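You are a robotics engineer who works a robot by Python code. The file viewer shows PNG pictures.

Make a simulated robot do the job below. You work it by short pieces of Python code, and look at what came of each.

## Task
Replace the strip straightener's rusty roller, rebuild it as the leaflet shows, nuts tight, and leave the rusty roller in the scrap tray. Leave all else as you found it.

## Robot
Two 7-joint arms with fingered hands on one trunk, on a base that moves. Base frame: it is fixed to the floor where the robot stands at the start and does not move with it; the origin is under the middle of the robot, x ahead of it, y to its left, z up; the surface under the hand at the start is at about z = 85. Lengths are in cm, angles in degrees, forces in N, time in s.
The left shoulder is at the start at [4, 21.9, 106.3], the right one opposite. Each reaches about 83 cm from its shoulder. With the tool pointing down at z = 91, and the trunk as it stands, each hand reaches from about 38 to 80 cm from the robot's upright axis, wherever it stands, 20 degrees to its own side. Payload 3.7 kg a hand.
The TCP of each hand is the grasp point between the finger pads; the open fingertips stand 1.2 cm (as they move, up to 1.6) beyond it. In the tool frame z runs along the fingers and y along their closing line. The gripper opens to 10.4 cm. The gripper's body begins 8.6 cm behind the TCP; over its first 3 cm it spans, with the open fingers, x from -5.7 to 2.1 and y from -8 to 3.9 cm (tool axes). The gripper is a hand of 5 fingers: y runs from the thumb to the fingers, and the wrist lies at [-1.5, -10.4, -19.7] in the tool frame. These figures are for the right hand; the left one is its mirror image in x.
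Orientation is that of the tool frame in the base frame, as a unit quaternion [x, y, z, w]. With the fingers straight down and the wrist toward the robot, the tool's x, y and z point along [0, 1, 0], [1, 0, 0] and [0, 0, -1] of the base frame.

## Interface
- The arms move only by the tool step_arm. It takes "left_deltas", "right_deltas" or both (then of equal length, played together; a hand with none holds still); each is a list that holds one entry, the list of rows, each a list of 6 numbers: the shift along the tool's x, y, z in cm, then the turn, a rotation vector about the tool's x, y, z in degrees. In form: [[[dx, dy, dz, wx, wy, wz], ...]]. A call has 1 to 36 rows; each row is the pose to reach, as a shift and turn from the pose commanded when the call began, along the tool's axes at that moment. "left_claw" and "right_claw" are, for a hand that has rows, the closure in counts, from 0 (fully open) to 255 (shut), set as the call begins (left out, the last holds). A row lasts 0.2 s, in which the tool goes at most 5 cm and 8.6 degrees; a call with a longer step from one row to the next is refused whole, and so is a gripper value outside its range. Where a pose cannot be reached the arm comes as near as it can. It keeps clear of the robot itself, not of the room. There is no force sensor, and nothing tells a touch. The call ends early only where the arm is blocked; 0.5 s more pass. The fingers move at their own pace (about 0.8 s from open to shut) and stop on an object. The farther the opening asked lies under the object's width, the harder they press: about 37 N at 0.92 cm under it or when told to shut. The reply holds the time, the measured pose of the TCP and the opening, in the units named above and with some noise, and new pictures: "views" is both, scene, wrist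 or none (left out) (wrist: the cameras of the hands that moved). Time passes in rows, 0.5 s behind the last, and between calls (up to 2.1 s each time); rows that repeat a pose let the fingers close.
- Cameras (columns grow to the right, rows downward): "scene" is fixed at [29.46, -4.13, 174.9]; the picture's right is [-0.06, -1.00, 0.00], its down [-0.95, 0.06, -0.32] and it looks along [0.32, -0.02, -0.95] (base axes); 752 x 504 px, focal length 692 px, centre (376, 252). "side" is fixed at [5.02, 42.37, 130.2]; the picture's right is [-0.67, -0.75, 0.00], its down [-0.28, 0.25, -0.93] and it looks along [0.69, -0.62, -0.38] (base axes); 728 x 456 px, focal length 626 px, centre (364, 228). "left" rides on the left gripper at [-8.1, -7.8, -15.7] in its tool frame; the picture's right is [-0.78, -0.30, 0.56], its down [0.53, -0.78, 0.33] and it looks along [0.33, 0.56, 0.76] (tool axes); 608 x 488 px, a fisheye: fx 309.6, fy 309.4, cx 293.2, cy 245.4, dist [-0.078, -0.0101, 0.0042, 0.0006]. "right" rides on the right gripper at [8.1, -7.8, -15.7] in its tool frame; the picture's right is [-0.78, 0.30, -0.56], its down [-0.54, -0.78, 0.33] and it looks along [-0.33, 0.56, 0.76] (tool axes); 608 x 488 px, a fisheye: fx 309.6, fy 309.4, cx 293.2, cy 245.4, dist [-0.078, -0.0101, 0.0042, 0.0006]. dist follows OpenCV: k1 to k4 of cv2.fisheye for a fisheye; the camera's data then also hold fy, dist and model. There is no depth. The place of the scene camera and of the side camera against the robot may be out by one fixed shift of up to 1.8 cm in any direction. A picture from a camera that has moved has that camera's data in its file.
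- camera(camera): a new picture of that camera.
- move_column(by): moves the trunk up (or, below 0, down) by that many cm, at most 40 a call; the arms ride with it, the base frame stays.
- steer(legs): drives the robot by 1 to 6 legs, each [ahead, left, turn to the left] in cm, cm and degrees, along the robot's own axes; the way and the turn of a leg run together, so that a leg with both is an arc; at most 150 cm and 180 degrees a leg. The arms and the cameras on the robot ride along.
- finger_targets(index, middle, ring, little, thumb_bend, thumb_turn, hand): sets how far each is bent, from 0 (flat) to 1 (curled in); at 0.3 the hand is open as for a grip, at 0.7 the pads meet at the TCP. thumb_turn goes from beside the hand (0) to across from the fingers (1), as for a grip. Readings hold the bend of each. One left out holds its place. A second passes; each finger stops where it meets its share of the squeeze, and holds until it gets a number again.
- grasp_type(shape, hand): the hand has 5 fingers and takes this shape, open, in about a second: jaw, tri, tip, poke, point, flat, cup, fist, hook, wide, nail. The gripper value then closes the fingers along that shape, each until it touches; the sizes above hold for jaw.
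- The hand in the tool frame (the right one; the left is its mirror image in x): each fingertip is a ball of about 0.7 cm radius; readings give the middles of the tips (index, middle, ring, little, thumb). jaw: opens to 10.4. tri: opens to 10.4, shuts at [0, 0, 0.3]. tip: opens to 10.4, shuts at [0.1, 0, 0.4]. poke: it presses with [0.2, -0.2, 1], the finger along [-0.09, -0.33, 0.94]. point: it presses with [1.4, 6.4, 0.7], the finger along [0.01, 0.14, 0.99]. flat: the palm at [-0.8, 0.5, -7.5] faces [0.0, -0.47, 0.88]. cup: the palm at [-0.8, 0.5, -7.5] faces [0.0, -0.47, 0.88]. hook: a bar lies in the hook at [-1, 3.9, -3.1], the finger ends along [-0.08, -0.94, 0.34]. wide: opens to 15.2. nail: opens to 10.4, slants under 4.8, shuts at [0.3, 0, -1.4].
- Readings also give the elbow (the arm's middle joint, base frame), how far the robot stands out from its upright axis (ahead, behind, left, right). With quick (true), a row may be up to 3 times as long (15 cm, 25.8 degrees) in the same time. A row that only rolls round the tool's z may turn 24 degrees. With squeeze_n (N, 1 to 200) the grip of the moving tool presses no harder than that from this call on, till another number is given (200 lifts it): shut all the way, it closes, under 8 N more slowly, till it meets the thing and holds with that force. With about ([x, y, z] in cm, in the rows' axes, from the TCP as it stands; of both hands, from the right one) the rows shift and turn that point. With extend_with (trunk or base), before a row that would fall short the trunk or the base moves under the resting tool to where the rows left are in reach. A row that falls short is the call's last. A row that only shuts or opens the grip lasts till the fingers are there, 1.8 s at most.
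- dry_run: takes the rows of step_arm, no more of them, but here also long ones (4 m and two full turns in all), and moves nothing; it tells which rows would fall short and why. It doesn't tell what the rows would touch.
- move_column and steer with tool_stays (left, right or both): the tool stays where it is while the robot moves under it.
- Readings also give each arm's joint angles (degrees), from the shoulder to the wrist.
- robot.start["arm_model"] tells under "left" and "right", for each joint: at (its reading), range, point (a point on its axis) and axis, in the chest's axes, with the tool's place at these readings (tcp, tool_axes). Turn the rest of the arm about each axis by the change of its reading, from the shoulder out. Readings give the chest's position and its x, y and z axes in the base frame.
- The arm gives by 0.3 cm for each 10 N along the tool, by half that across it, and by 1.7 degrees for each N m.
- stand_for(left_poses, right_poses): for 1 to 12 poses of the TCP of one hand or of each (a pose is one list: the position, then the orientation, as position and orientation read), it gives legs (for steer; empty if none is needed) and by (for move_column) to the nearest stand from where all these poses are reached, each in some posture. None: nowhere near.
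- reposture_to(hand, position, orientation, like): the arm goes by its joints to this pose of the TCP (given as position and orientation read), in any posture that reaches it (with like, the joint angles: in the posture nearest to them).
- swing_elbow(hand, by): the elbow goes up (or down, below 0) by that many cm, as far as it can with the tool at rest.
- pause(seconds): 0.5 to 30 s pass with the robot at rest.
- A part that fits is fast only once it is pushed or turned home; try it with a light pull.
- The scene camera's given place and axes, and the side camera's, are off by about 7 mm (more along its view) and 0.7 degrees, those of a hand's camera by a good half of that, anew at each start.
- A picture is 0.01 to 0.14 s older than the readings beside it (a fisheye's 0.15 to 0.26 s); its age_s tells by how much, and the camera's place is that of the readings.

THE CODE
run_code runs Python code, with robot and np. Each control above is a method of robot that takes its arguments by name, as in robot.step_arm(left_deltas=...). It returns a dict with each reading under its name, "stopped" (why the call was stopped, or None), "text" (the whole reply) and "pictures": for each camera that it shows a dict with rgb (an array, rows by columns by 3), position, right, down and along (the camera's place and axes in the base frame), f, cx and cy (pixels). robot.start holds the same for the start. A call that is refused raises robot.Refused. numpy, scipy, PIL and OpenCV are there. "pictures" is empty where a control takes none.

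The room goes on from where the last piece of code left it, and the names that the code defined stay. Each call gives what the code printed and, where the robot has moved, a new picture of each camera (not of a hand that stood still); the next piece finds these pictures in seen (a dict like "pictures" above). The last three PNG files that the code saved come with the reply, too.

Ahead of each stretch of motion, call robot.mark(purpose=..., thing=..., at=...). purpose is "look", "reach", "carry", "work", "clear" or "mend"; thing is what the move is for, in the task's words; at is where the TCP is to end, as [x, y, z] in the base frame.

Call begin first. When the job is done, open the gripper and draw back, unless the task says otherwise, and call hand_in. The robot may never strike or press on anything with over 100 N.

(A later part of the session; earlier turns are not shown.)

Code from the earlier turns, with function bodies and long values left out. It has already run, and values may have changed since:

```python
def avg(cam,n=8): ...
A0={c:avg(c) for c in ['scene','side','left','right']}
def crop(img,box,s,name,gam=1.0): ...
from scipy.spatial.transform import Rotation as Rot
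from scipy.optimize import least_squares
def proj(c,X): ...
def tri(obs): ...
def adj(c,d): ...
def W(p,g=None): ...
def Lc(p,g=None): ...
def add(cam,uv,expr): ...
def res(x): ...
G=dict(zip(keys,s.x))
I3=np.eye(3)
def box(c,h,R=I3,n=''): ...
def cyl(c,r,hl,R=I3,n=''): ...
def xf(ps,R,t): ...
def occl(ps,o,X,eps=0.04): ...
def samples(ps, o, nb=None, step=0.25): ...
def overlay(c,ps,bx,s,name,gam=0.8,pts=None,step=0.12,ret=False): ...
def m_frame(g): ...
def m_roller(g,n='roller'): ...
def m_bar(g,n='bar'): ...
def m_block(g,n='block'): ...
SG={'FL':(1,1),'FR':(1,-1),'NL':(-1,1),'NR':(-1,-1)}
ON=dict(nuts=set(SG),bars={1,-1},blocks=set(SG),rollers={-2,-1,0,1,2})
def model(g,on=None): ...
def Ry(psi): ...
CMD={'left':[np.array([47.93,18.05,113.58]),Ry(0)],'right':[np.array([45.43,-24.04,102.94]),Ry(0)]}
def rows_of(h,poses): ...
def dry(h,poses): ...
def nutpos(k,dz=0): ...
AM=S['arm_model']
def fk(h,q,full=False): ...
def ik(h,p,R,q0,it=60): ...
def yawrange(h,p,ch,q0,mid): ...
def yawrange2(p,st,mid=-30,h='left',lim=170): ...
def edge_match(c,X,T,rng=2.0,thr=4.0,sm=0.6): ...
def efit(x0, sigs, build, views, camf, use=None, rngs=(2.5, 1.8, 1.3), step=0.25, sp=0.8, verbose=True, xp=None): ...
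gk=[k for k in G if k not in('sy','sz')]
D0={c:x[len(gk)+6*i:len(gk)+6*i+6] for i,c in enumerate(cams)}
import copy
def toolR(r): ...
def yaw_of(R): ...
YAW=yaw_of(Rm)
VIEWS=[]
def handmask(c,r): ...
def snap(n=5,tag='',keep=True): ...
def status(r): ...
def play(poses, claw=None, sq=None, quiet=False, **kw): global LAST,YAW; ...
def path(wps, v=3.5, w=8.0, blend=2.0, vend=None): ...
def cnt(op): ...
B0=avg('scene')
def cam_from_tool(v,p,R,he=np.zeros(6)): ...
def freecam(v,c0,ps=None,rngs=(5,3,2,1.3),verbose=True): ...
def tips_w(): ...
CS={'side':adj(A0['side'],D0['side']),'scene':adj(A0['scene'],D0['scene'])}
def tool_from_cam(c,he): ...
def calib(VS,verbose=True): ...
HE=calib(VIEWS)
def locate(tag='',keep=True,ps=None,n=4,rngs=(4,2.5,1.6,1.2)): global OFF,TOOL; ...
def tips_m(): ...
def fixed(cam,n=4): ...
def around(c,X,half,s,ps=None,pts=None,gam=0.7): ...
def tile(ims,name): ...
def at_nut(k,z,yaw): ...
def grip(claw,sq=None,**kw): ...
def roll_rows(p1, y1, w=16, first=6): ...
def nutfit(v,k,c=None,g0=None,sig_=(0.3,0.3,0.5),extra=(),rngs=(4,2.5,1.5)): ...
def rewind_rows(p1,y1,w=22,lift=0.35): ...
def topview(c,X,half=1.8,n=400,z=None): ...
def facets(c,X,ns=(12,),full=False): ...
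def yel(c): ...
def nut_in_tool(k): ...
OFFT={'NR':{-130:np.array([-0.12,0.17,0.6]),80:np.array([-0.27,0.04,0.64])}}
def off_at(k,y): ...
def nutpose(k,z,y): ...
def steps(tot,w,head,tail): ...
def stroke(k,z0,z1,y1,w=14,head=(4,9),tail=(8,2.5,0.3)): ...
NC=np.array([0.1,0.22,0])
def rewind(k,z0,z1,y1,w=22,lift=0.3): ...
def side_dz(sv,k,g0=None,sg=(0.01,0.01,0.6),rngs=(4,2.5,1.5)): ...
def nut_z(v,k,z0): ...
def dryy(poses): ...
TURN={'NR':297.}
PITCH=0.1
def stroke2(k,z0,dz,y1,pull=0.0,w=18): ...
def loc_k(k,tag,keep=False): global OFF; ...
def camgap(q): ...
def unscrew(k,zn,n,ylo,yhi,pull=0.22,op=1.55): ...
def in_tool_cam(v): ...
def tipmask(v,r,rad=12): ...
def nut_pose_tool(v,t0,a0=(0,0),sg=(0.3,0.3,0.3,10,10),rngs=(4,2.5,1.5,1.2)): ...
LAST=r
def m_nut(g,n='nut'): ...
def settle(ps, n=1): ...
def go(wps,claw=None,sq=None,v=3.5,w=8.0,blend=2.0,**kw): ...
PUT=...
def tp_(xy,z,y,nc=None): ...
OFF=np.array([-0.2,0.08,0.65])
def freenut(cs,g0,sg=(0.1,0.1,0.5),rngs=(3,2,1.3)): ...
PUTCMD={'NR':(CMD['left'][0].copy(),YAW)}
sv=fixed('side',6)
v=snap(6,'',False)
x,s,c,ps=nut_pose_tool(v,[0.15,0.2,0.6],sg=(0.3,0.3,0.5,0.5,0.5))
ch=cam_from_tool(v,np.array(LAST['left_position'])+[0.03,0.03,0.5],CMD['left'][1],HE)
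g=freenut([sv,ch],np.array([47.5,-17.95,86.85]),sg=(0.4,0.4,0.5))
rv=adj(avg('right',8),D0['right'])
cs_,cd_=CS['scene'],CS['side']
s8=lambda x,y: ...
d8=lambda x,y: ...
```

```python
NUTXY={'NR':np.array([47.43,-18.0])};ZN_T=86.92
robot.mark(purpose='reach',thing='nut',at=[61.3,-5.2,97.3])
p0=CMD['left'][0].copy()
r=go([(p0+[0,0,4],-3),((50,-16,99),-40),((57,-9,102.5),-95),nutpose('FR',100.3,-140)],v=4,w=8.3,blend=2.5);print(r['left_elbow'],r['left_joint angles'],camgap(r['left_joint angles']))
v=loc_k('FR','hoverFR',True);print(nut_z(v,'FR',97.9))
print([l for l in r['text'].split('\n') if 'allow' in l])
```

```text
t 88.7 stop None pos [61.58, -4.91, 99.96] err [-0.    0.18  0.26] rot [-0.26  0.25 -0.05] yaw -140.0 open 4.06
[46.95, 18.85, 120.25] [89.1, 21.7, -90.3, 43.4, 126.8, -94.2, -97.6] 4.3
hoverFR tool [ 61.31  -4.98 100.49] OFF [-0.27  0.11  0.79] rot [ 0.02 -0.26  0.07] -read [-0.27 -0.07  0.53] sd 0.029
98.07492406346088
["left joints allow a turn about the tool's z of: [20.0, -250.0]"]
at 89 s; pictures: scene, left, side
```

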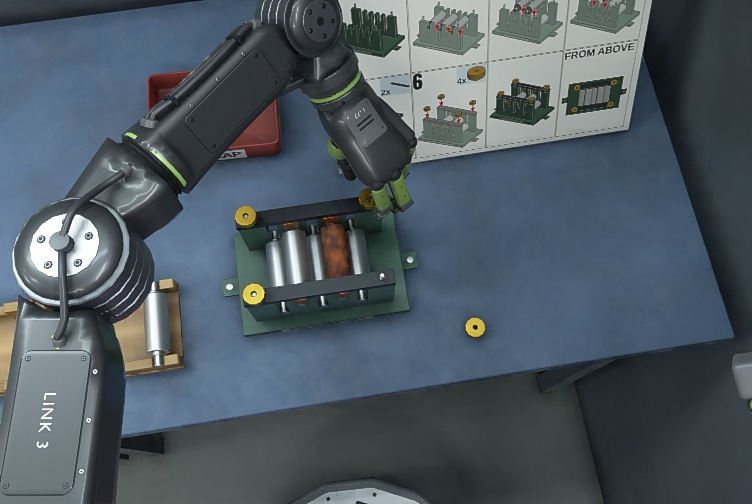

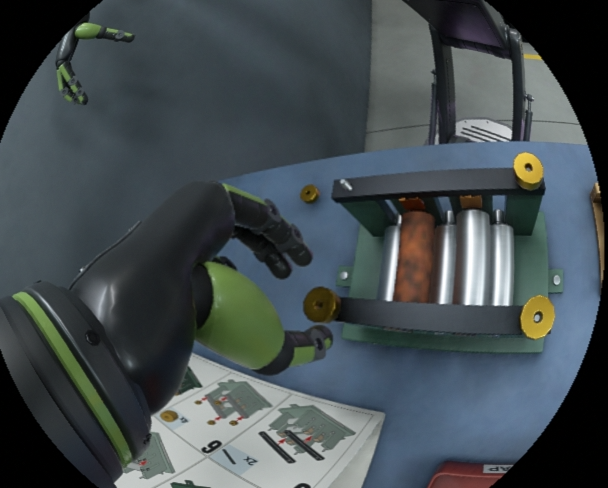

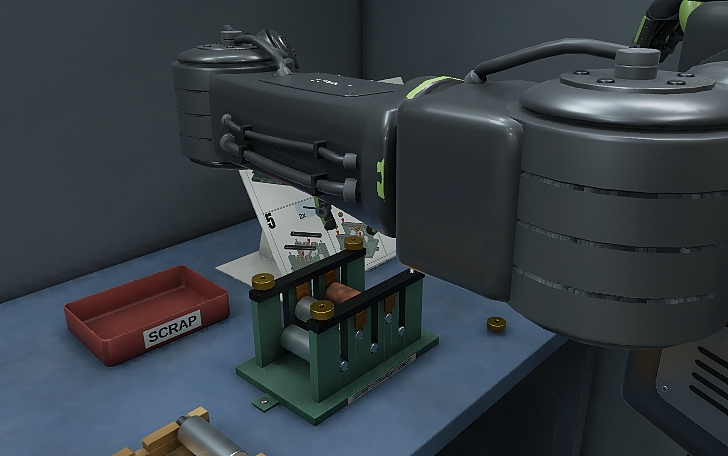

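```python
def nut_xy(v,k,z):
    c=dict(v['fit']);c['mask']=tipmask(v,v['r']);c['_sm']=v['_sm']
    return nutfit(v,k,c=c,g0=np.r_[nutpos(k)[:2],z],sig_=(0.3,0.3,0.01),rngs=(3,2,1.2))[0]
print(nut_xy(v,'FR',97.9)-nutpos('FR'))
sv=fixed('side',6);print(side_dz(sv,'FR'),side_dz(CS['side'],'FR'))
overlay(v['fit'],model(G),(290,140,590,370),4.5,'a.png',pts=tips_m())
```

```text
[-0.01409737 -0.11711297  0.00342738]
[61.34736285 -5.15411715 97.90347647] [61.34713553 -5.15442683 97.90091798]
at 89 s; pictures: a.png
```

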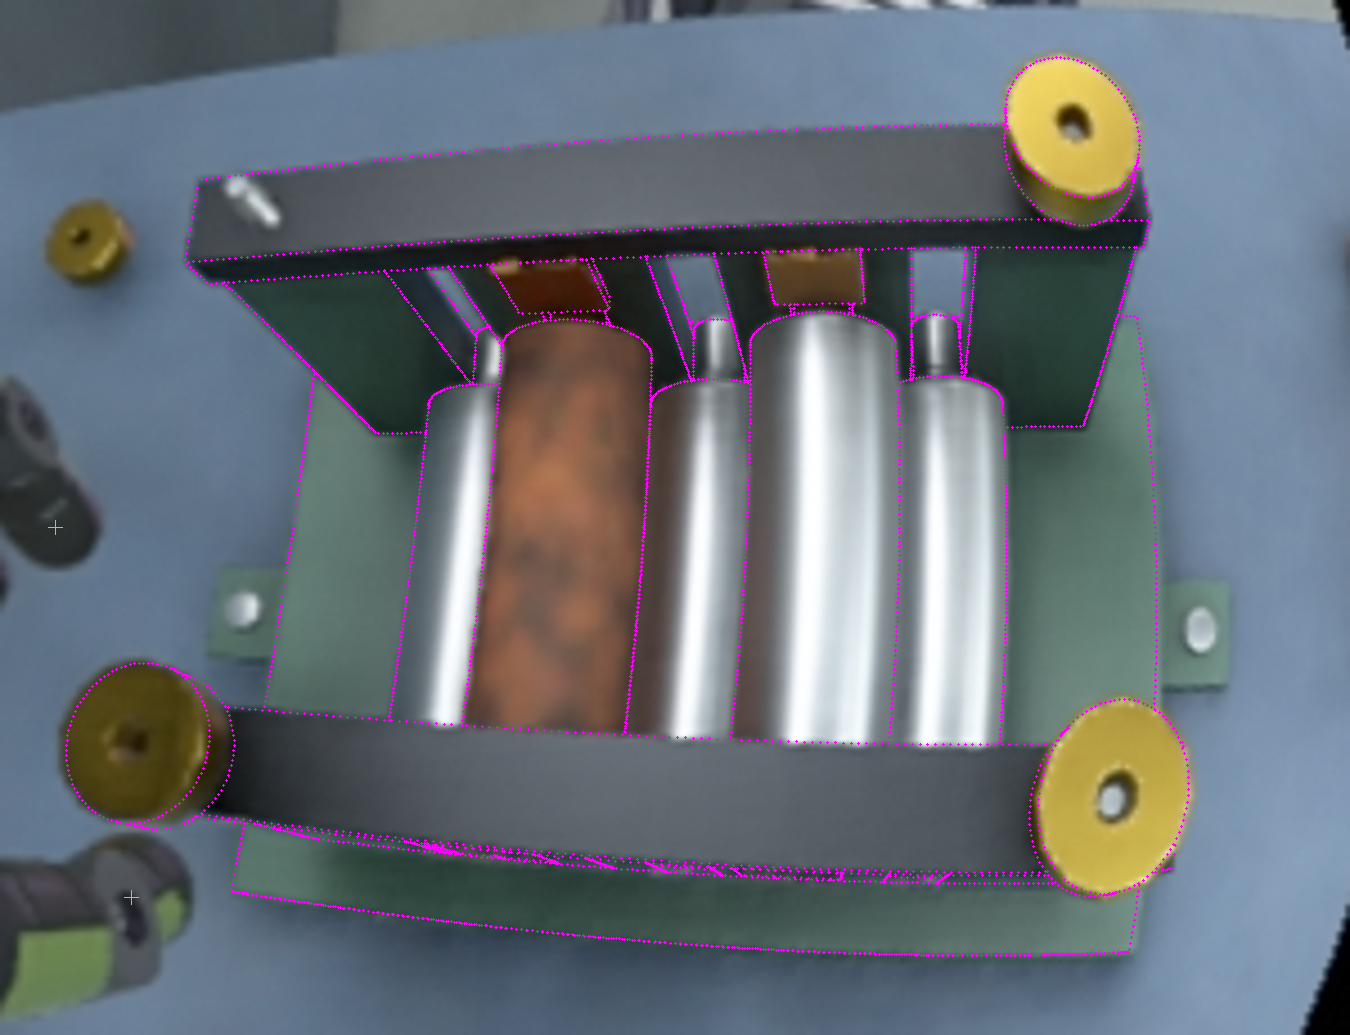

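```python
def bundle(vs,gk,rngs=(1.8,1.3),csig=None,step=0.25,gs=0.3):
    g=dict(G);cs=[dict(v['fit']) for v in vs];n=len(gk);N=n+6*len(vs);x=np.zeros(N)
    sg=np.r_[[gs]*n,np.concatenate([v.get('csig',[0.12]*3+[0.3]*3) for v in vs])]
    gg=lambda x:{**G,**{k:G[k]+x[j] for j,k in enumerate(gk)}}
    for rng in rngs:
        Js=[];rs=[];ws=[]
        for i,v in enumerate(vs):
            sl=slice(n+6*i,n+6*i+6);c=adj(cs[i],x[sl]);c['mask']=v.get('mask');ps=model(gg(x),v['on'])
            X,T,Id,cn=samples(ps,c['position'],step=step);idx=np.where(~occl(ps,c['position'],X))[0]
            ok,tg,nn,w=edge_match(c,X[idx],T[idx],rng);idx,tg,nn,w=idx[ok],tg[ok],nn[ok],w[ok]
            f=lambda c,X:((proj(c,X)-tg)*nn).sum(1);r=f(c,X[idx]);J=np.zeros((len(r),N))
            for j in range(n):
                xx=x.copy();xx[j]+=1e-3;J[:,j]=(f(c,samples(model(gg(xx),v['on']),c['position'],cn)[0][idx])-r)/1e-3
            for j in range(6):
                d=x[sl].copy();d[j]+=1e-3;J[:,n+6*i+j]=(f(adj(cs[i],d),X[idx])-r)/1e-3
            Js.append(J);rs.append(r);ws.append(w)
        J=np.vstack(Js);r=np.concatenate(rs);w0=np.concatenate(ws);dx=np.zeros(N)
        for it in range(12):
            w=w0/(1+((r+J@dx)/(0.3*rng))**2)/0.8**2;H=J.T@(J*w[:,None])+np.diag(1/sg**2);dx=np.linalg.solve(H,-J.T@(w*r)-x/sg**2)
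        x=x+dx;print(np.median(abs(r)).round(3),np.median(abs(r+J@dx)).round(3))
    return gg(x),[adj(cs[i],x[n+6*i:n+6*i+6]) for i in range(len(vs))],x[n:].reshape(-1,6)
print([(i,a['tag']) for i,a in enumerate(VIEWS)])
allon=dict(nuts=set(SG),bars={1,-1},blocks=set(SG),rollers={-2,-1,0,1,2})
vs=[dict(fit=CS[c],on=allon,csig=[0.3]*3+[0.2]*3) for c in('scene','side')]
for a in VIEWS:
    if a['tag'] in('afterdrive','in1','hoverNR','gripNR','open80','open-130','open-190','hoverFR'):
        on=copy.deepcopy(a['on'])
        if a['tag'] in('open-190','open80','open-130'): on['nuts']-={'NR'}
        vs.append(dict(fit=a['fit'],on=on,mask=a['mask'],tag=a['tag']))
gk2=[k for k in gk if k not in('x0','y0','yaw','zt')]
g2,cs2,dd=bundle(vs,gk2,rngs=(1.8,1.4,1.2))
print({k:(round(G[k],2),round(float(g2[k]),2)) for k in gk2});print(dd.round(2))
```

```text
[(0, 'afterdrive'), (1, 'in1'), (2, 'hoverNR'), (3, 'atNR'), (4, 'gripNR'), (5, 'open80'), (6, 'open-130'), (7, 'grip2'), (8, 't45'), (9, 't195'), (10, 'open-130b'), (11, 'open-190'), (12, 'hoverFR')]
0.276 0.271
0.261 0.253
0.241 0.236
{'dx': (4.82, 4.81), 'dy': (7.37, 7.38), 'nh': (1.34, 1.35), 'bl': (8.84, 8.82), 'bw': (0.87, 0.87), 'bh': (0.91, 0.91), 'wl': (8.83, 8.84), 'ww': (0.57, 0.57), 'zb': (86.92, 86.84), 'pl': (10.69, 10.72), 'pw': (6.87, 6.78), 'ph': (1.02, 1.07), 'ax': (5.32, 5.35), 'pit': (2.46, 2.46), 'zl': (89.73, 89.72), 'zu': (92.57, 92.52), 'nr': (1.24, 1.23), 'nt': (0.84, 0.87), 'rr': (1.46, 1.48), 'rl': (3.64, 3.64), 'ar': (0.56, 0.59), 'sw': (0.62, 0.64), 'kw': (0.87, 0.89), 'kt': (0.86, 0.85), 'kh': (1.98, 1.93)}
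[[ 0.05  0.11  0.01  0.08 -0.03  0.  ]
 [-0.05 -0.07 -0.02 -0.06  0.03 -0.05]
 [-0.02  0.    0.01  0.    0.04  0.  ]
 [-0.03  0.02 -0.    0.03  0.04 -0.04]
 [-0.04  0.06 -0.03  0.16  0.04 -0.1 ]
 [-0.05  0.07 -0.06  0.26  0.05 -0.16]
 [-0.02 -0.01 -0.02 -0.04  0.06 -0.02]
 [-0.05  0.07 -0.05  0.22  0.07 -0.15]
 [ 0.04  0.01 -0.02  0.05 -0.12  0.03]
 [ 0.11  0.11  0.01  0.2  -0.2  -0.23]]
at 89 s; pictures: none, as the robot has not moved
```

```python
G.update({k:float(a) for k,a in g2.items()});ZT=G['zb']-G['ph']
CS={'scene':cs2[0],'side':cs2[1]}
def fixed(cam,n=4):
    v=avg(cam,n);c={k:CS[cam][k] for k in('position','right','down','along','f','cx','cy')};c['rgb']=v['rgb'];return c
def aim(k,z,tag='',upd=True):
    # tool pose relative to the nut itself: height from the frame fit, x y from the nut's own outline
    v=loc_k(k,tag);e=nut_xy(v,k,z)-np.r_[nutpos(k)[:2],z];o=OFF-np.r_[e[:2],0]
    print('   nut-relative OFF',o.round(2))
    if upd: OFFT[k][int(round(YAW))]=o
    return v,o
v,o=aim('FR',97.91,'hoverFR',False)
OFFT['FR']={-125:o-[0,0,0.03],90:np.array([-0.25,0.08,0.7])}
r=go([nutpose('FR',97.9,-125)],v=1.5,w=6);print(camgap(r['left_joint angles']))
v,o=aim('FR',97.91,'atFR');f0=facets(v['fit'],nutpos('FR'));z0=nut_z(v,'FR',97.9);print(f0,z0,nut_in_tool('FR'))
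print(dryy([nutpose('FR',97.9,a) for a in range(-120,111,10)]))
```

```text
hoverFR tool [ 61.33  -4.94 100.42] OFF [-0.25  0.15  0.72] rot [-0.21  0.04  0.2 ] -read [-0.25 -0.03  0.46] sd 0.026
   nut-relative OFF [-0.25  0.18  0.72]
t 90.0 stop None pos [61.37, -5.08, 97.34] err [-0.26  0.04  0.13] rot [ 0.18  0.18 -0.02] yaw -125.0 open 4.06
5.9
atFR tool [61.36 -4.89 97.95] OFF [-0.27  0.22  0.74] rot [ 0.22 -0.03 -0.49] -read [-0.01  0.19  0.61] sd 0.022
   nut-relative OFF [-0.26  0.23  0.74]
[(12, 0.0185, 5.1)] 97.92901649405705 [0.14041847 0.23874133 0.04318883]
every row is in reach
at 90 s; pictures: scene, left, side
```

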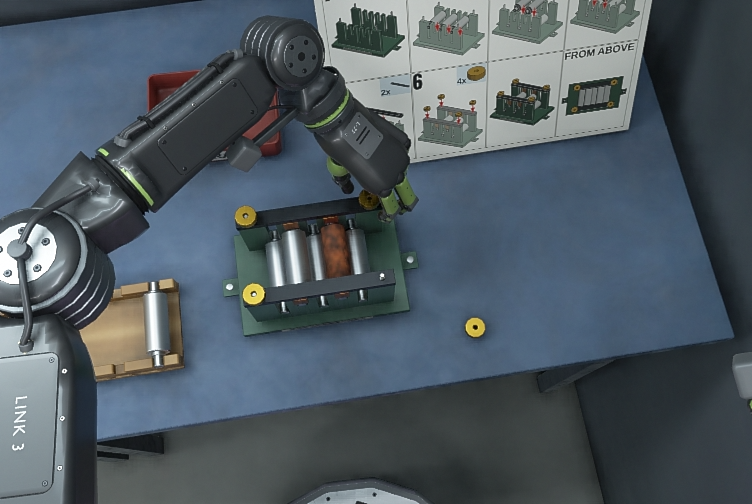

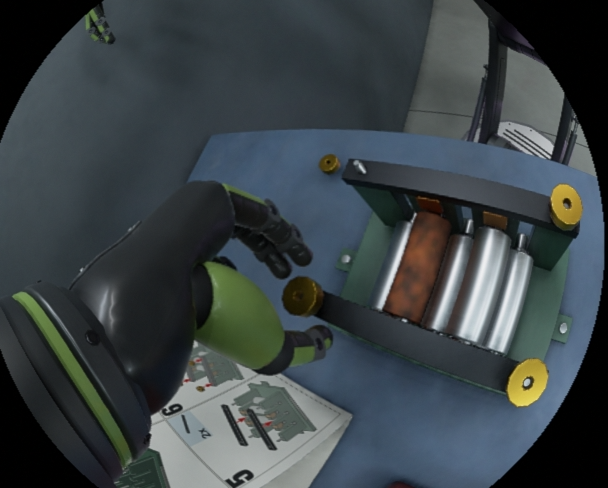

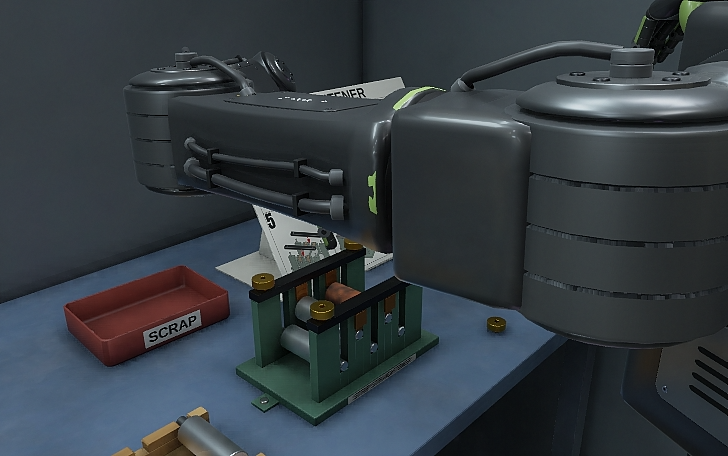

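```python
robot.mark(purpose='work',thing='nut',at=[float(a) for a in CMD['left'][0]])
TURN['FR']=0
def cycle(k,zn,ylo,yhi,op=1.55,pull=0.0,back=True,w=18,sq=None):
    r=play([(CMD['left'][0],YAW)],cnt(op),sq,quiet=True);d=yhi-YAW;dz=PITCH*d/360
    r=play(stroke2(k,zn-0.03,dz,yhi,pull=pull,w=w),quiet=True);TURN[k]+=d
    v=loc_k(k,'end');ze=nut_z(v,k,zn+dz+pull/2);print('  turned',round(TURN[k]),'nut z held',round(ze,3),'expected',round(zn+dz,3),'open',r['left_opening'],'nut in tool',nut_in_tool(k).round(2)[:2],[r['left_fingertips'][i] for i in(0,1,4)])
    im1=around(v['fit'],nutpos(k),40,7.5,xf(m_nut(G),I3,np.r_[nutpos(k)[:2],ze]));tile([im1],'a.png')
    key=int(round(yhi));OFFT[k][key]=0.5*off_at(k,yhi)+0.5*OFF
    if not back: return ze
    r=play(rewind(k,zn+dz+pull*0.7,zn+dz-0.03,ylo),cnt(4.0),quiet=True)
    v=loc_k(k,'open');z2=nut_z(v,k,zn+dz);print('  nut z open',round(z2,3),'rise',round(z2-zn,3),'camgap',camgap(r['left_joint angles']),'elbow',r['left_elbow'],facets(v['fit'],np.r_[nutpos(k)[:2],z2]))
    key=int(round(ylo));OFFT[k][key]=0.5*off_at(k,ylo)+0.5*OFF
    tile([im1,around(v['fit'],nutpos(k),40,7.5,xf(m_nut(G),I3,np.r_[nutpos(k)[:2],z2]))],'a.png')
    return z2
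zn=cycle('FR',97.93,-125,90,op=1.45)
```

```text
end tool [61.32 -5.44 97.9 ] OFF [-0.37  0.03  0.64] rot [ 0.69  0.08 -0.04] -read [-0.17 -0.01  0.38] sd 0.059
  turned 215 nut z held 97.986 expected 97.99 open 1.92 nut in tool [-0.02  0.27] [[-0.91, 1.46, 0.37], [0.96, 1.65, 0.25], [-0.08, -1.63, 0.21]]
open tool [61.38 -5.   97.91] OFF [-0.26  0.16  0.69] rot [-0.17  0.49  0.62] -read [-0.11  0.12  0.39] sd 0.021
  nut z open 97.979 rise 0.049 camgap 5.7 elbow [46.79, 22.4, 117.31] [(12, 0.0156, 12.9)]
at 98 s; pictures: scene, side, a.png
```

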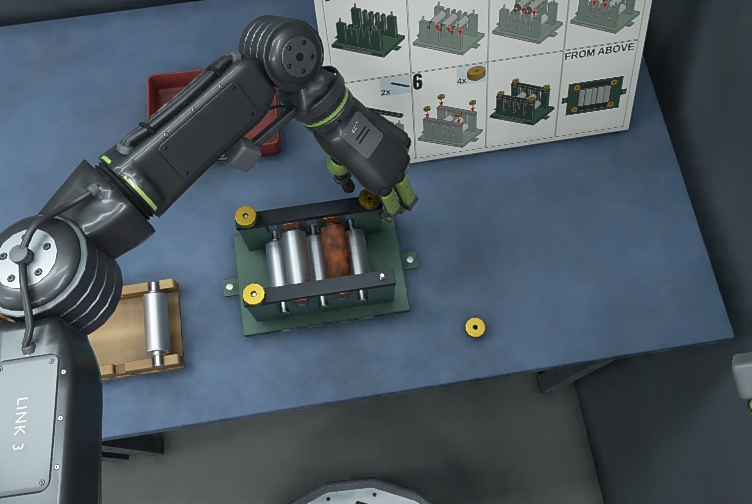

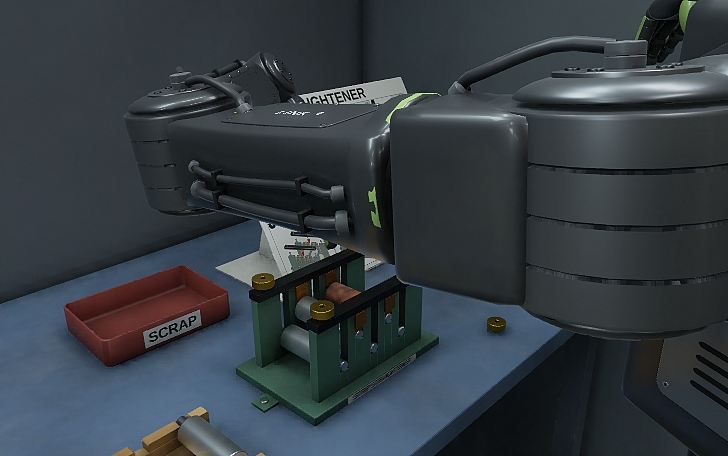

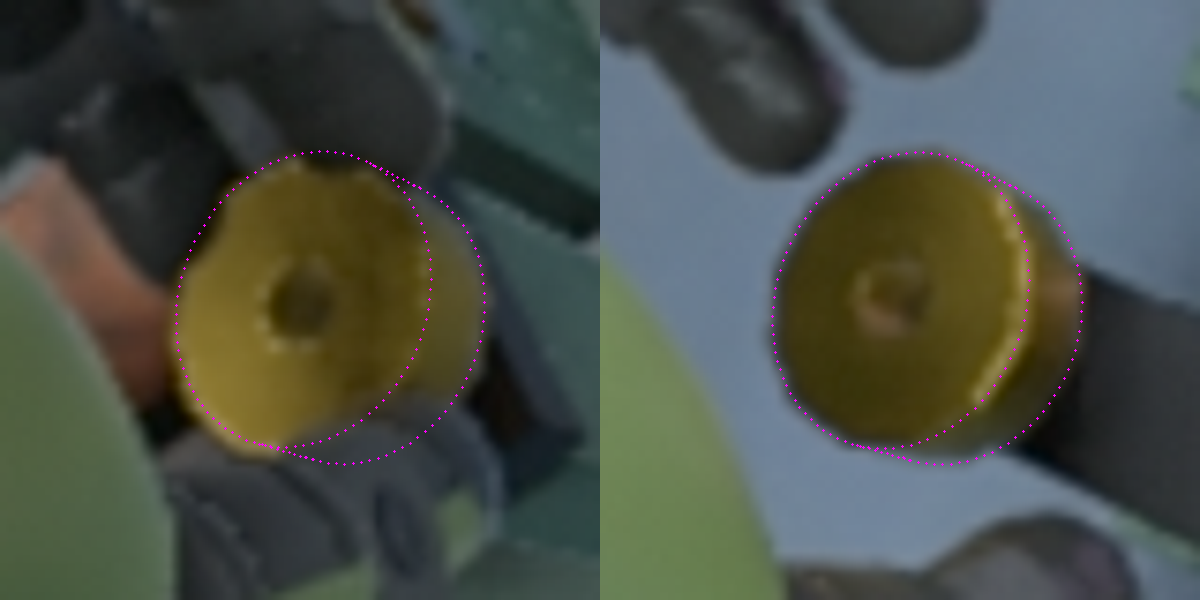

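```python
for i in range(5):
    z2=cycle('FR',zn,-125,90,op=1.65)
    if z2-zn<0.015: print('no rise');break
    zn=0.5*(z2+zn+0.06)
else:
    ze=cycle('FR',zn,-125,90,op=1.7,pull=0.22,back=False)
```

```text
end tool [61.3  -5.41 97.98] OFF [-0.45  0.03  0.64] rot [ 0.58  0.2  -0.48] -read [-0.22 -0.12  0.5 ] sd 0.056
  turned 430 nut z held 97.994 expected 98.039 open 2.03 nut in tool [-0.04  0.25] [[-0.78, 1.61, 0.28], [0.92, 1.72, 0.44], [-0.02, -1.6, 0.18]]
open tool [61.4  -4.95 98.15] OFF [-0.25  0.17  0.86] rot [0.09 0.36 0.27] -read [-0.04  0.01  0.51] sd 0.022
  nut z open 98.043 rise 0.064 camgap 5.6 elbow [46.78, 22.34, 118.07] [(12, 0.021, 13.0)]
end tool [61.39 -5.44 98.16] OFF [-0.43 -0.    0.75] rot [0.27 0.3  0.01] -read [-0.2  -0.04  0.4 ] sd 0.054
  turned 645 nut z held 98.057 expected 98.101 open 1.96 nut in tool [0.05 0.27] [[-0.9, 1.55, 0.44], [0.87, 1.76, 0.43], [0.16, -1.6, 0.16]]
open tool [61.36 -4.94 98.1 ] OFF [-0.28  0.18  0.82] rot [ 0.01  0.05 -0.15] -read [-0.15  0.09  0.47] sd 0.021
  nut z open 98.086 rise 0.045 camgap 5.5 elbow [46.79, 22.51, 117.72] [(12, 0.0158, 13.8)]
end tool [61.42 -5.39 98.15] OFF [-0.42  0.01  0.73] rot [ 0.57  0.26 -0.19] -read [-0.26 -0.1   0.5 ] sd 0.052
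  turned 860 nut z held 98.123 expected 98.153 open 1.89 nut in tool [0.08 0.22] [[-0.92, 1.52, 0.45], [0.88, 1.74, 0.44], [0.11, -1.63, 0.35]]
open tool [61.32 -4.99 98.15] OFF [-0.33  0.12  0.83] rot [-0.34  0.23 -0.26] -read [-0.21 -0.03  0.43] sd 0.022
  nut z open 98.162 rise 0.069 camgap 5.6 elbow [46.65, 22.26, 117.62] [(12, 0.0137, 15.3)]
end tool [61.35 -5.41 98.2 ] OFF [-0.5  -0.    0.73] rot [ 0.44  0.31 -1.57] -read [-0.25 -0.16  0.32] sd 0.052
  turned 1075 nut z held 98.193 expected 98.218 open 2.05 nut in tool [0.02 0.24] [[-0.91, 1.54, 0.32], [0.97, 1.76, 0.33], [0.04, -1.66, 0.21]]
open tool [61.53 -4.81 98.19] OFF [-0.16  0.27  0.82] rot [ 0.09 -0.04 -0.01] -read [-0.03  0.05  0.48] sd 0.022
  nut z open 98.23 rise 0.072 camgap 5.6 elbow [46.86, 22.84, 117.92] [(12, 0.0107, 12.4)]
end tool [61.45 -5.43 98.24] OFF [-0.44 -0.04  0.71] rot [ 0.26 -0.01 -0.1 ] -read [-0.22 -0.03  0.49] sd 0.057
  turned 1290 nut z held 98.237 expected 98.284 open 2.03 nut in tool [0.11 0.26] [[-0.85, 1.59, 0.32], [0.9, 1.61, 0.33], [0.14, -1.61, 0.22]]
open tool [61.29 -5.   98.22] OFF [-0.33  0.14  0.78] rot [-0.18  0.25  0.08] -read [-0.04  0.08  0.56] sd 0.022
  nut z open 98.278 rise 0.053 camgap 5.7 elbow [46.94, 22.78, 117.76] [(12, 0.0142, 10.8)]
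end tool [61.43 -5.38 98.5 ] OFF [-0.46 -0.01  0.69] rot [ 0.5   0.18 -0.26] -read [-0.29 -0.05  0.52] sd 0.051
  turned 1505 nut z held 98.413 expected 98.341 open 1.91 nut in tool [0.09 0.2 ] [[-0.77, 1.45, 0.44], [0.84, 1.49, 0.31], [-0.02, -1.77, 0.29]]
at 151 s; pictures: scene, left, side, a.png
```

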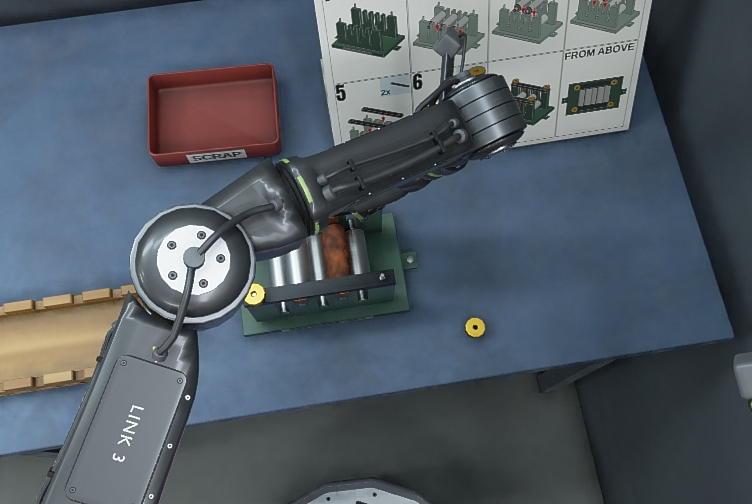

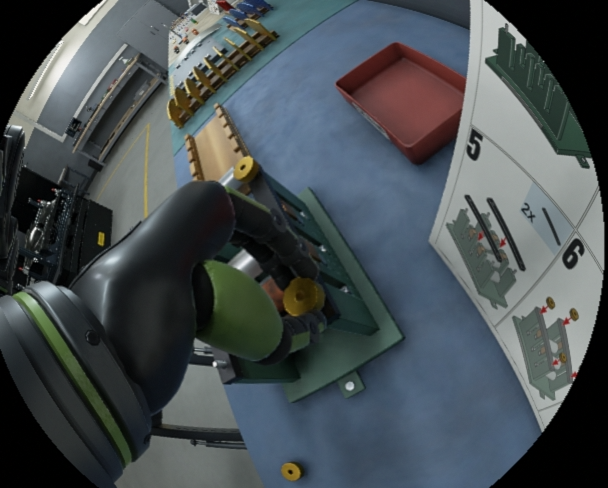

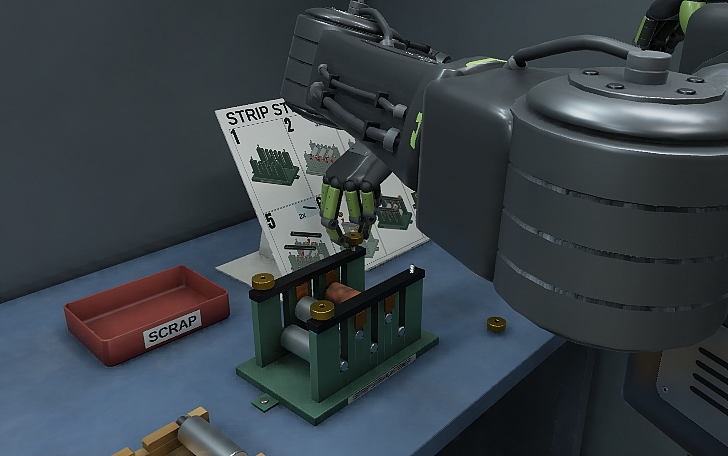

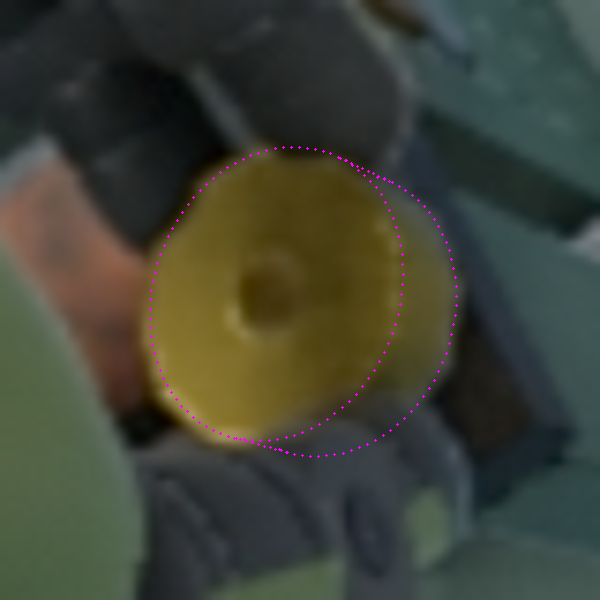

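```python
sv=fixed('side',4);print(side_dz(sv,'FR',nutpos('FR',0.55)))
robot.mark(purpose='carry',thing='nut',at=[64,-17.5,86.4])
p0=CMD['left'][0].copy()
r=play([(p0+[0,0,z],YAW) for z in(0.25,0.7,1.2,1.45,1.5)]);print(r['left_fingertips'])
v=snap(3,'',False);x,s,c,ps=nut_pose_tool(v,[0.12,0.18,0.0]);print('in hand',x.round(2))
sv=fixed('side',4)
tile([around(c,x[:3],40,7.5,ps),around(sv,nutpos('FR',1),25,12)],'a.png')
```

```text
[61.34340235 -5.16501233 98.59152147]
t 152.3 stop None pos [61.71, -5.29, 99.66] err [-0.18  0.08  0.35] rot [ 0.11  0.34 -0.11] yaw 90.0 open 1.92
[[-0.77, 1.45, 0.44], [0.95, 1.56, 0.22], [2.56, -0.41, -6.46], [3.61, -0.62, -7.03], [-0.02, -1.77, 0.29]]
in hand [-0.03 -0.03 -0.3  -2.48 -2.27]
at 152 s; pictures: scene, left, side, a.png
```

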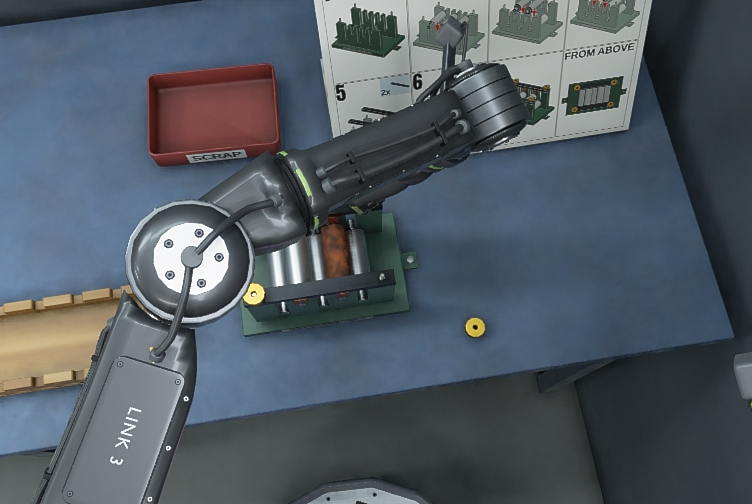

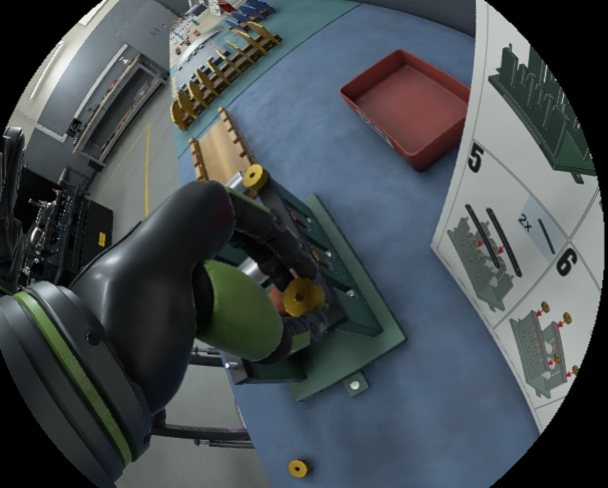

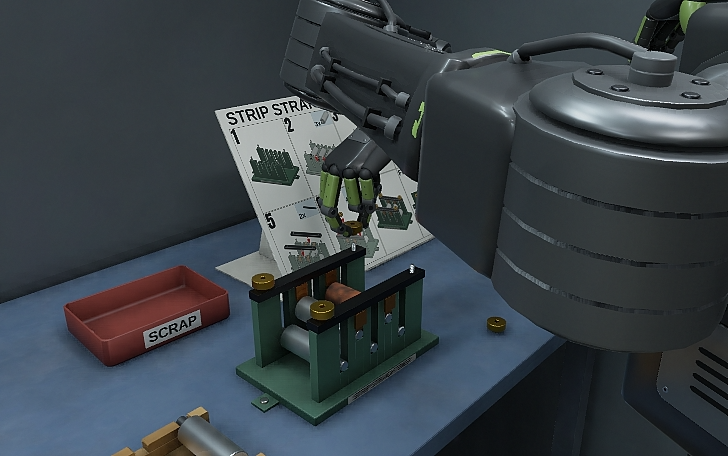

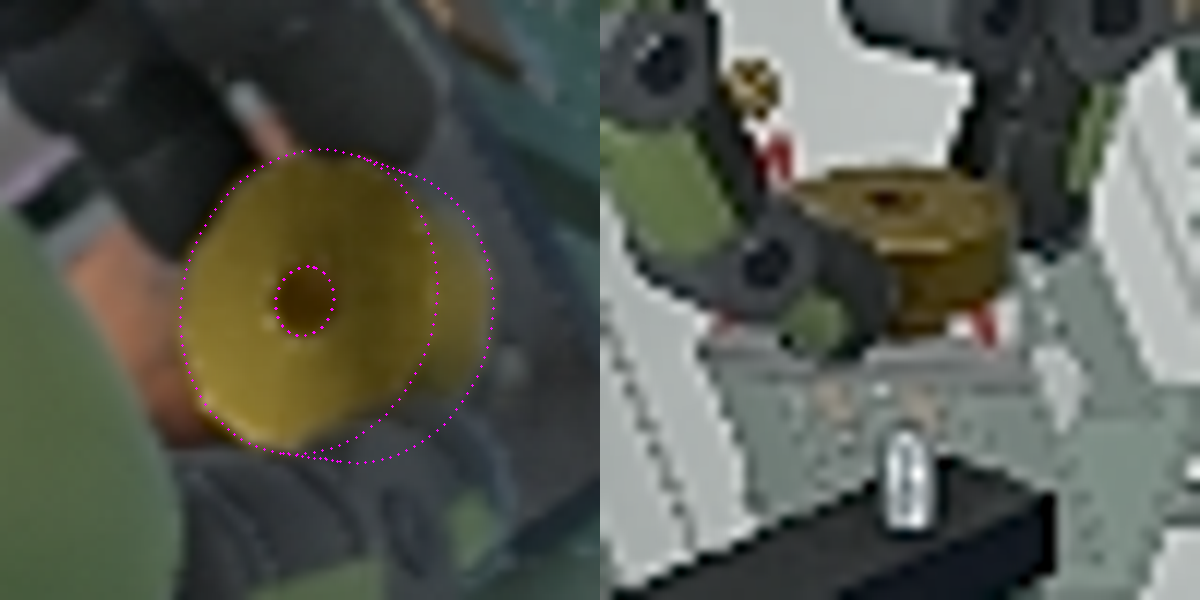

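```python
ON['nuts']-={'FR'};ZT=85.6
PUT['FR']=(np.array([63,-18.]),0.)
def put_nut(k,via):
    xy,y=PUT[k];o=np.array([-0.22,0.08,0.82]);pe=np.r_[xy,ZN_T]-o-Ry(y)@NC
    wp=via+[(pe+[0,0,5],y),(pe+[0,0,0.9],y)];t=dryy(wp);assert 'every row' in t,t
    ps=path(wp,v=4,w=8.3,blend=2.0)+[(pe+[0,0,z],y) for z in(0.4,0.1,0.0)]
    r=play(ps);print(r['left_elbow'])
    v=snap(3,'',False);x1,s,c,ps=nut_pose_tool(v,[0.12,0.18,0.0],sg=(0.3,0.3,0.05,10,10));print('in hand',x1.round(2))
    PUTCMD[k]=(CMD['left'][0].copy(),YAW)
    robot.mark(purpose='clear',thing='nut',at=[float(a) for a in pe+[0,0,5]])
    r=play([(CMD['left'][0],YAW)],cnt(4.0))
    v=snap(3,'',False);x,s,c,ps=nut_pose_tool(v,x1[:3],sg=(0.3,0.3,0.05,0.5,0.5));print('standing',x.round(2));PUTIN[k]=x
    tile([around(c,x[:3],40,7.5,ps)],'a.png')
PUTIN={'NR':np.array([0.1,0.12,0.55])}
put_nut('FR',[((62,-8,101),80),((62.5,-17,99),40)])
```

```text
t 155.7 stop None pos [62.75, -18.07, 86.39] err [-0.25  0.11  0.29] rot [0.08 0.24 0.16] yaw 0.0 open 1.93
[44.91, 11.0, 114.52]
in hand [ 0.15  0.13  0.   -2.37 -0.91]
t 157.2 stop None pos [62.77, -18.14, 86.34] err [-0.23  0.04  0.24] rot [0.08 0.24 0.16] yaw 0.0 open 3.97
standing [ 0.19  0.19 -0.05 -0.25  0.23]
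at 157 s; pictures: scene, left, side, a.png
```

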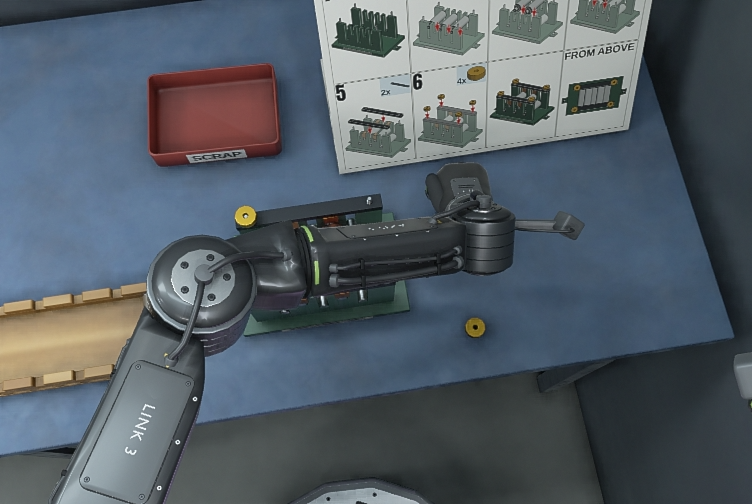

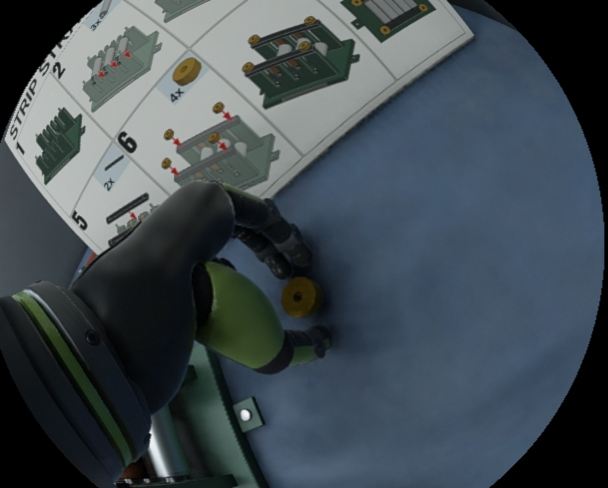

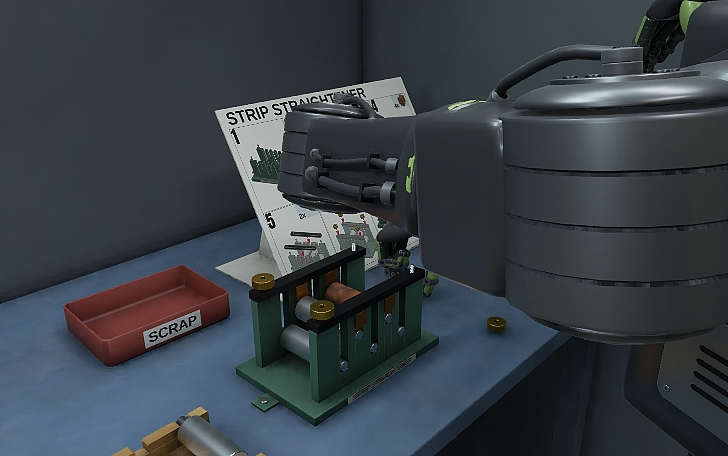

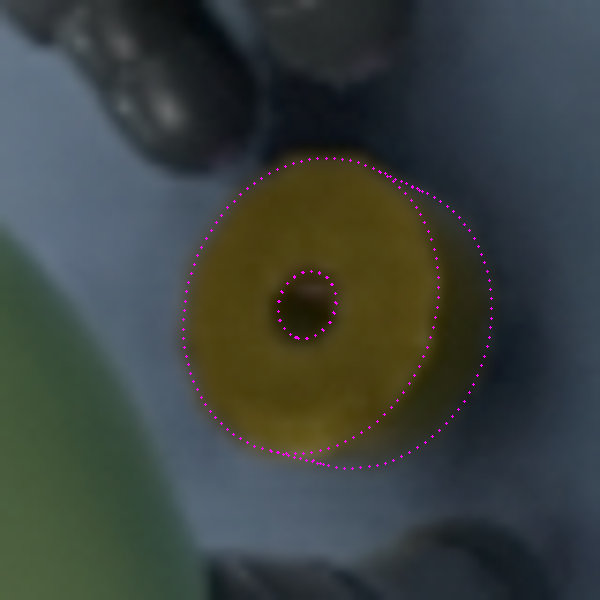

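```python
Rb=np.array(LAST['chest axes']).T;chp=np.array(LAST['chest position'])
def posture(p,y,ez):
    # joint solution with the elbow at height ez
    def f(q):
        P_,Rt,pts,ax=fk('left',q,True)
        return np.r_[Rb@P_+chp-p,20*Rot.from_matrix(Rb@Rt@Ry(y).T).as_rotvec(),0.2*((Rb@pts[3]+chp)[2]-ez)]
    rg=np.array(AM['left']['range']);q0=np.clip([90,35,-80,80,110,-90,y+60],rg[:,0]+1,rg[:,1]-1)
    s=least_squares(f,q0,bounds=(rg[:,0],rg[:,1]));return s.x,np.linalg.norm(s.fun[:6])
for k in('FL','NL'):
    print(k,[(y,camgap(posture(nutpos(k)-[0,0,.6],y,117)[0]),camgap(posture(nutpos(k)-[0,0,.6],y,124)[0])) for y in(-125,-135,-145,-155,-165,-175,-190,-200)])
OFFT['FL']={-135:np.array([-0.25,0.18,0.78]),90:np.array([-0.4,0.03,0.7])}
p0=CMD['left'][0].copy()
wp=[(p0+[0,0,5],0),((62.5,-15,100),-30),((61,-3,103),-80),nutpose('FL',100.3,-135)]
print(dryy(wp+[nutpose('FL',97.9,a) for a in range(-135,126,10)]))
```

```text
FL [(-125, 4.8, 6.7), (-135, 4.1, 6.3), (-145, 4.1, 6.4), (-155, 4.9, 6.8), (-165, 5.9, 7.5), (-175, 7.0, 8.3), (-190, 8.6, 9.3), (-200, 9.4, 9.8)]
NL [(-125, 6.7, 8.0), (-135, 5.5, 7.2), (-145, 4.6, 6.6), (-155, 4.1, 6.3), (-165, 4.1, 6.3), (-175, 4.7, 6.7), (-190, 5.9, 7.5), (-200, 6.9, 8.1)]
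every row is in reach
at 157 s; pictures: scene, side
```

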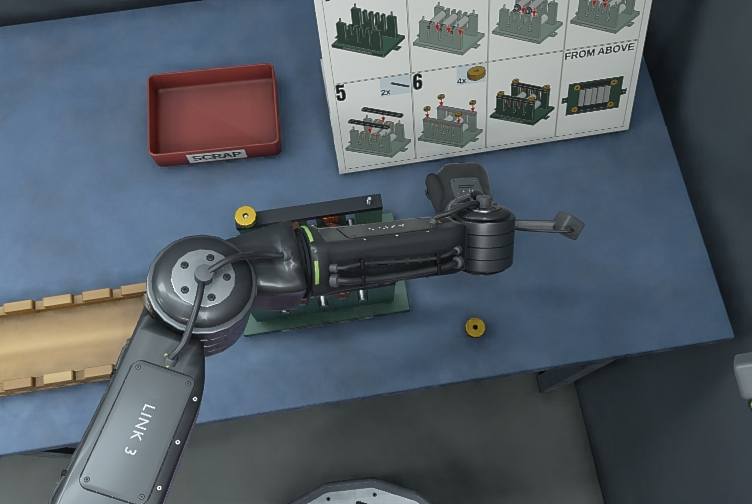

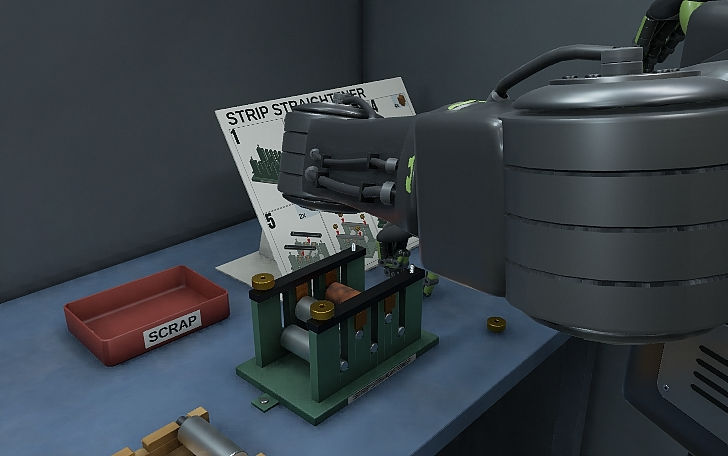

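```python
OFFT['FL']={-115:np.array([-0.25,0.18,0.78]),100:np.array([-0.4,0.03,0.7])}
def approach(k,wp,ylo):
    robot.mark(purpose='reach',thing='nut',at=[float(a) for a in nutpose(k,97.9,ylo)[0]])
    r=go(wp+[nutpose(k,100.0,ylo)],v=4,w=8.3,blend=2.5);print(r['left_elbow'],camgap(r['left_joint angles']))
    v,o=aim(k,97.91,'hover'+k);v['tag']='hover'+k;VIEWS.append(v)
    r=go([nutpose(k,97.9,ylo)],v=1.5,w=6)
    v,o=aim(k,97.91,'at'+k);f0=facets(v['fit'],nutpos(k));z0=nut_z(v,k,97.9);print(f0,z0,nut_in_tool(k))
    tile([around(v['fit'],nutpos(k),60,5,xf(m_nut(G),I3,nutpos(k)),tips_m())],'a.png')
    return z0
z0=approach('FL',[(p0+[0,0,5],0),((62.5,-15,100),-30),((61,-3,103),-75)],-115)
```

```text
t 162.2 stop None pos [60.0, 9.69, 99.37] err [-0.12  0.1   0.15] rot [0.14 0.09 0.18] yaw -115.0 open 3.97
[42.2, 36.3, 118.05] 6.0
hoverFL tool [59.8   9.55 99.88] OFF [-0.31 -0.04  0.66] rot [-0.17  0.09  0.06] -read [-0.2  -0.14  0.51] sd 0.035
   nut-relative OFF [-0.25 -0.04  0.66]
t 163.2 stop None pos [59.92, 9.81, 97.34] err [-0.2   0.01  0.1 ] rot [0.14 0.09 0.18] yaw -115.0 open 3.97
atFL tool [59.89  9.66 97.99] OFF [-0.23 -0.14  0.75] rot [-0.21  0.01  0.1 ] -read [-0.03 -0.15  0.65] sd 0.033
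   nut-relative OFF [-0.15 -0.15  0.75]
[(12, 0.0032, 29.4)] 97.84589221562841 [0.03427455 0.13580052 0.09049582]
at 163 s; pictures: scene, left, side, a.png
```

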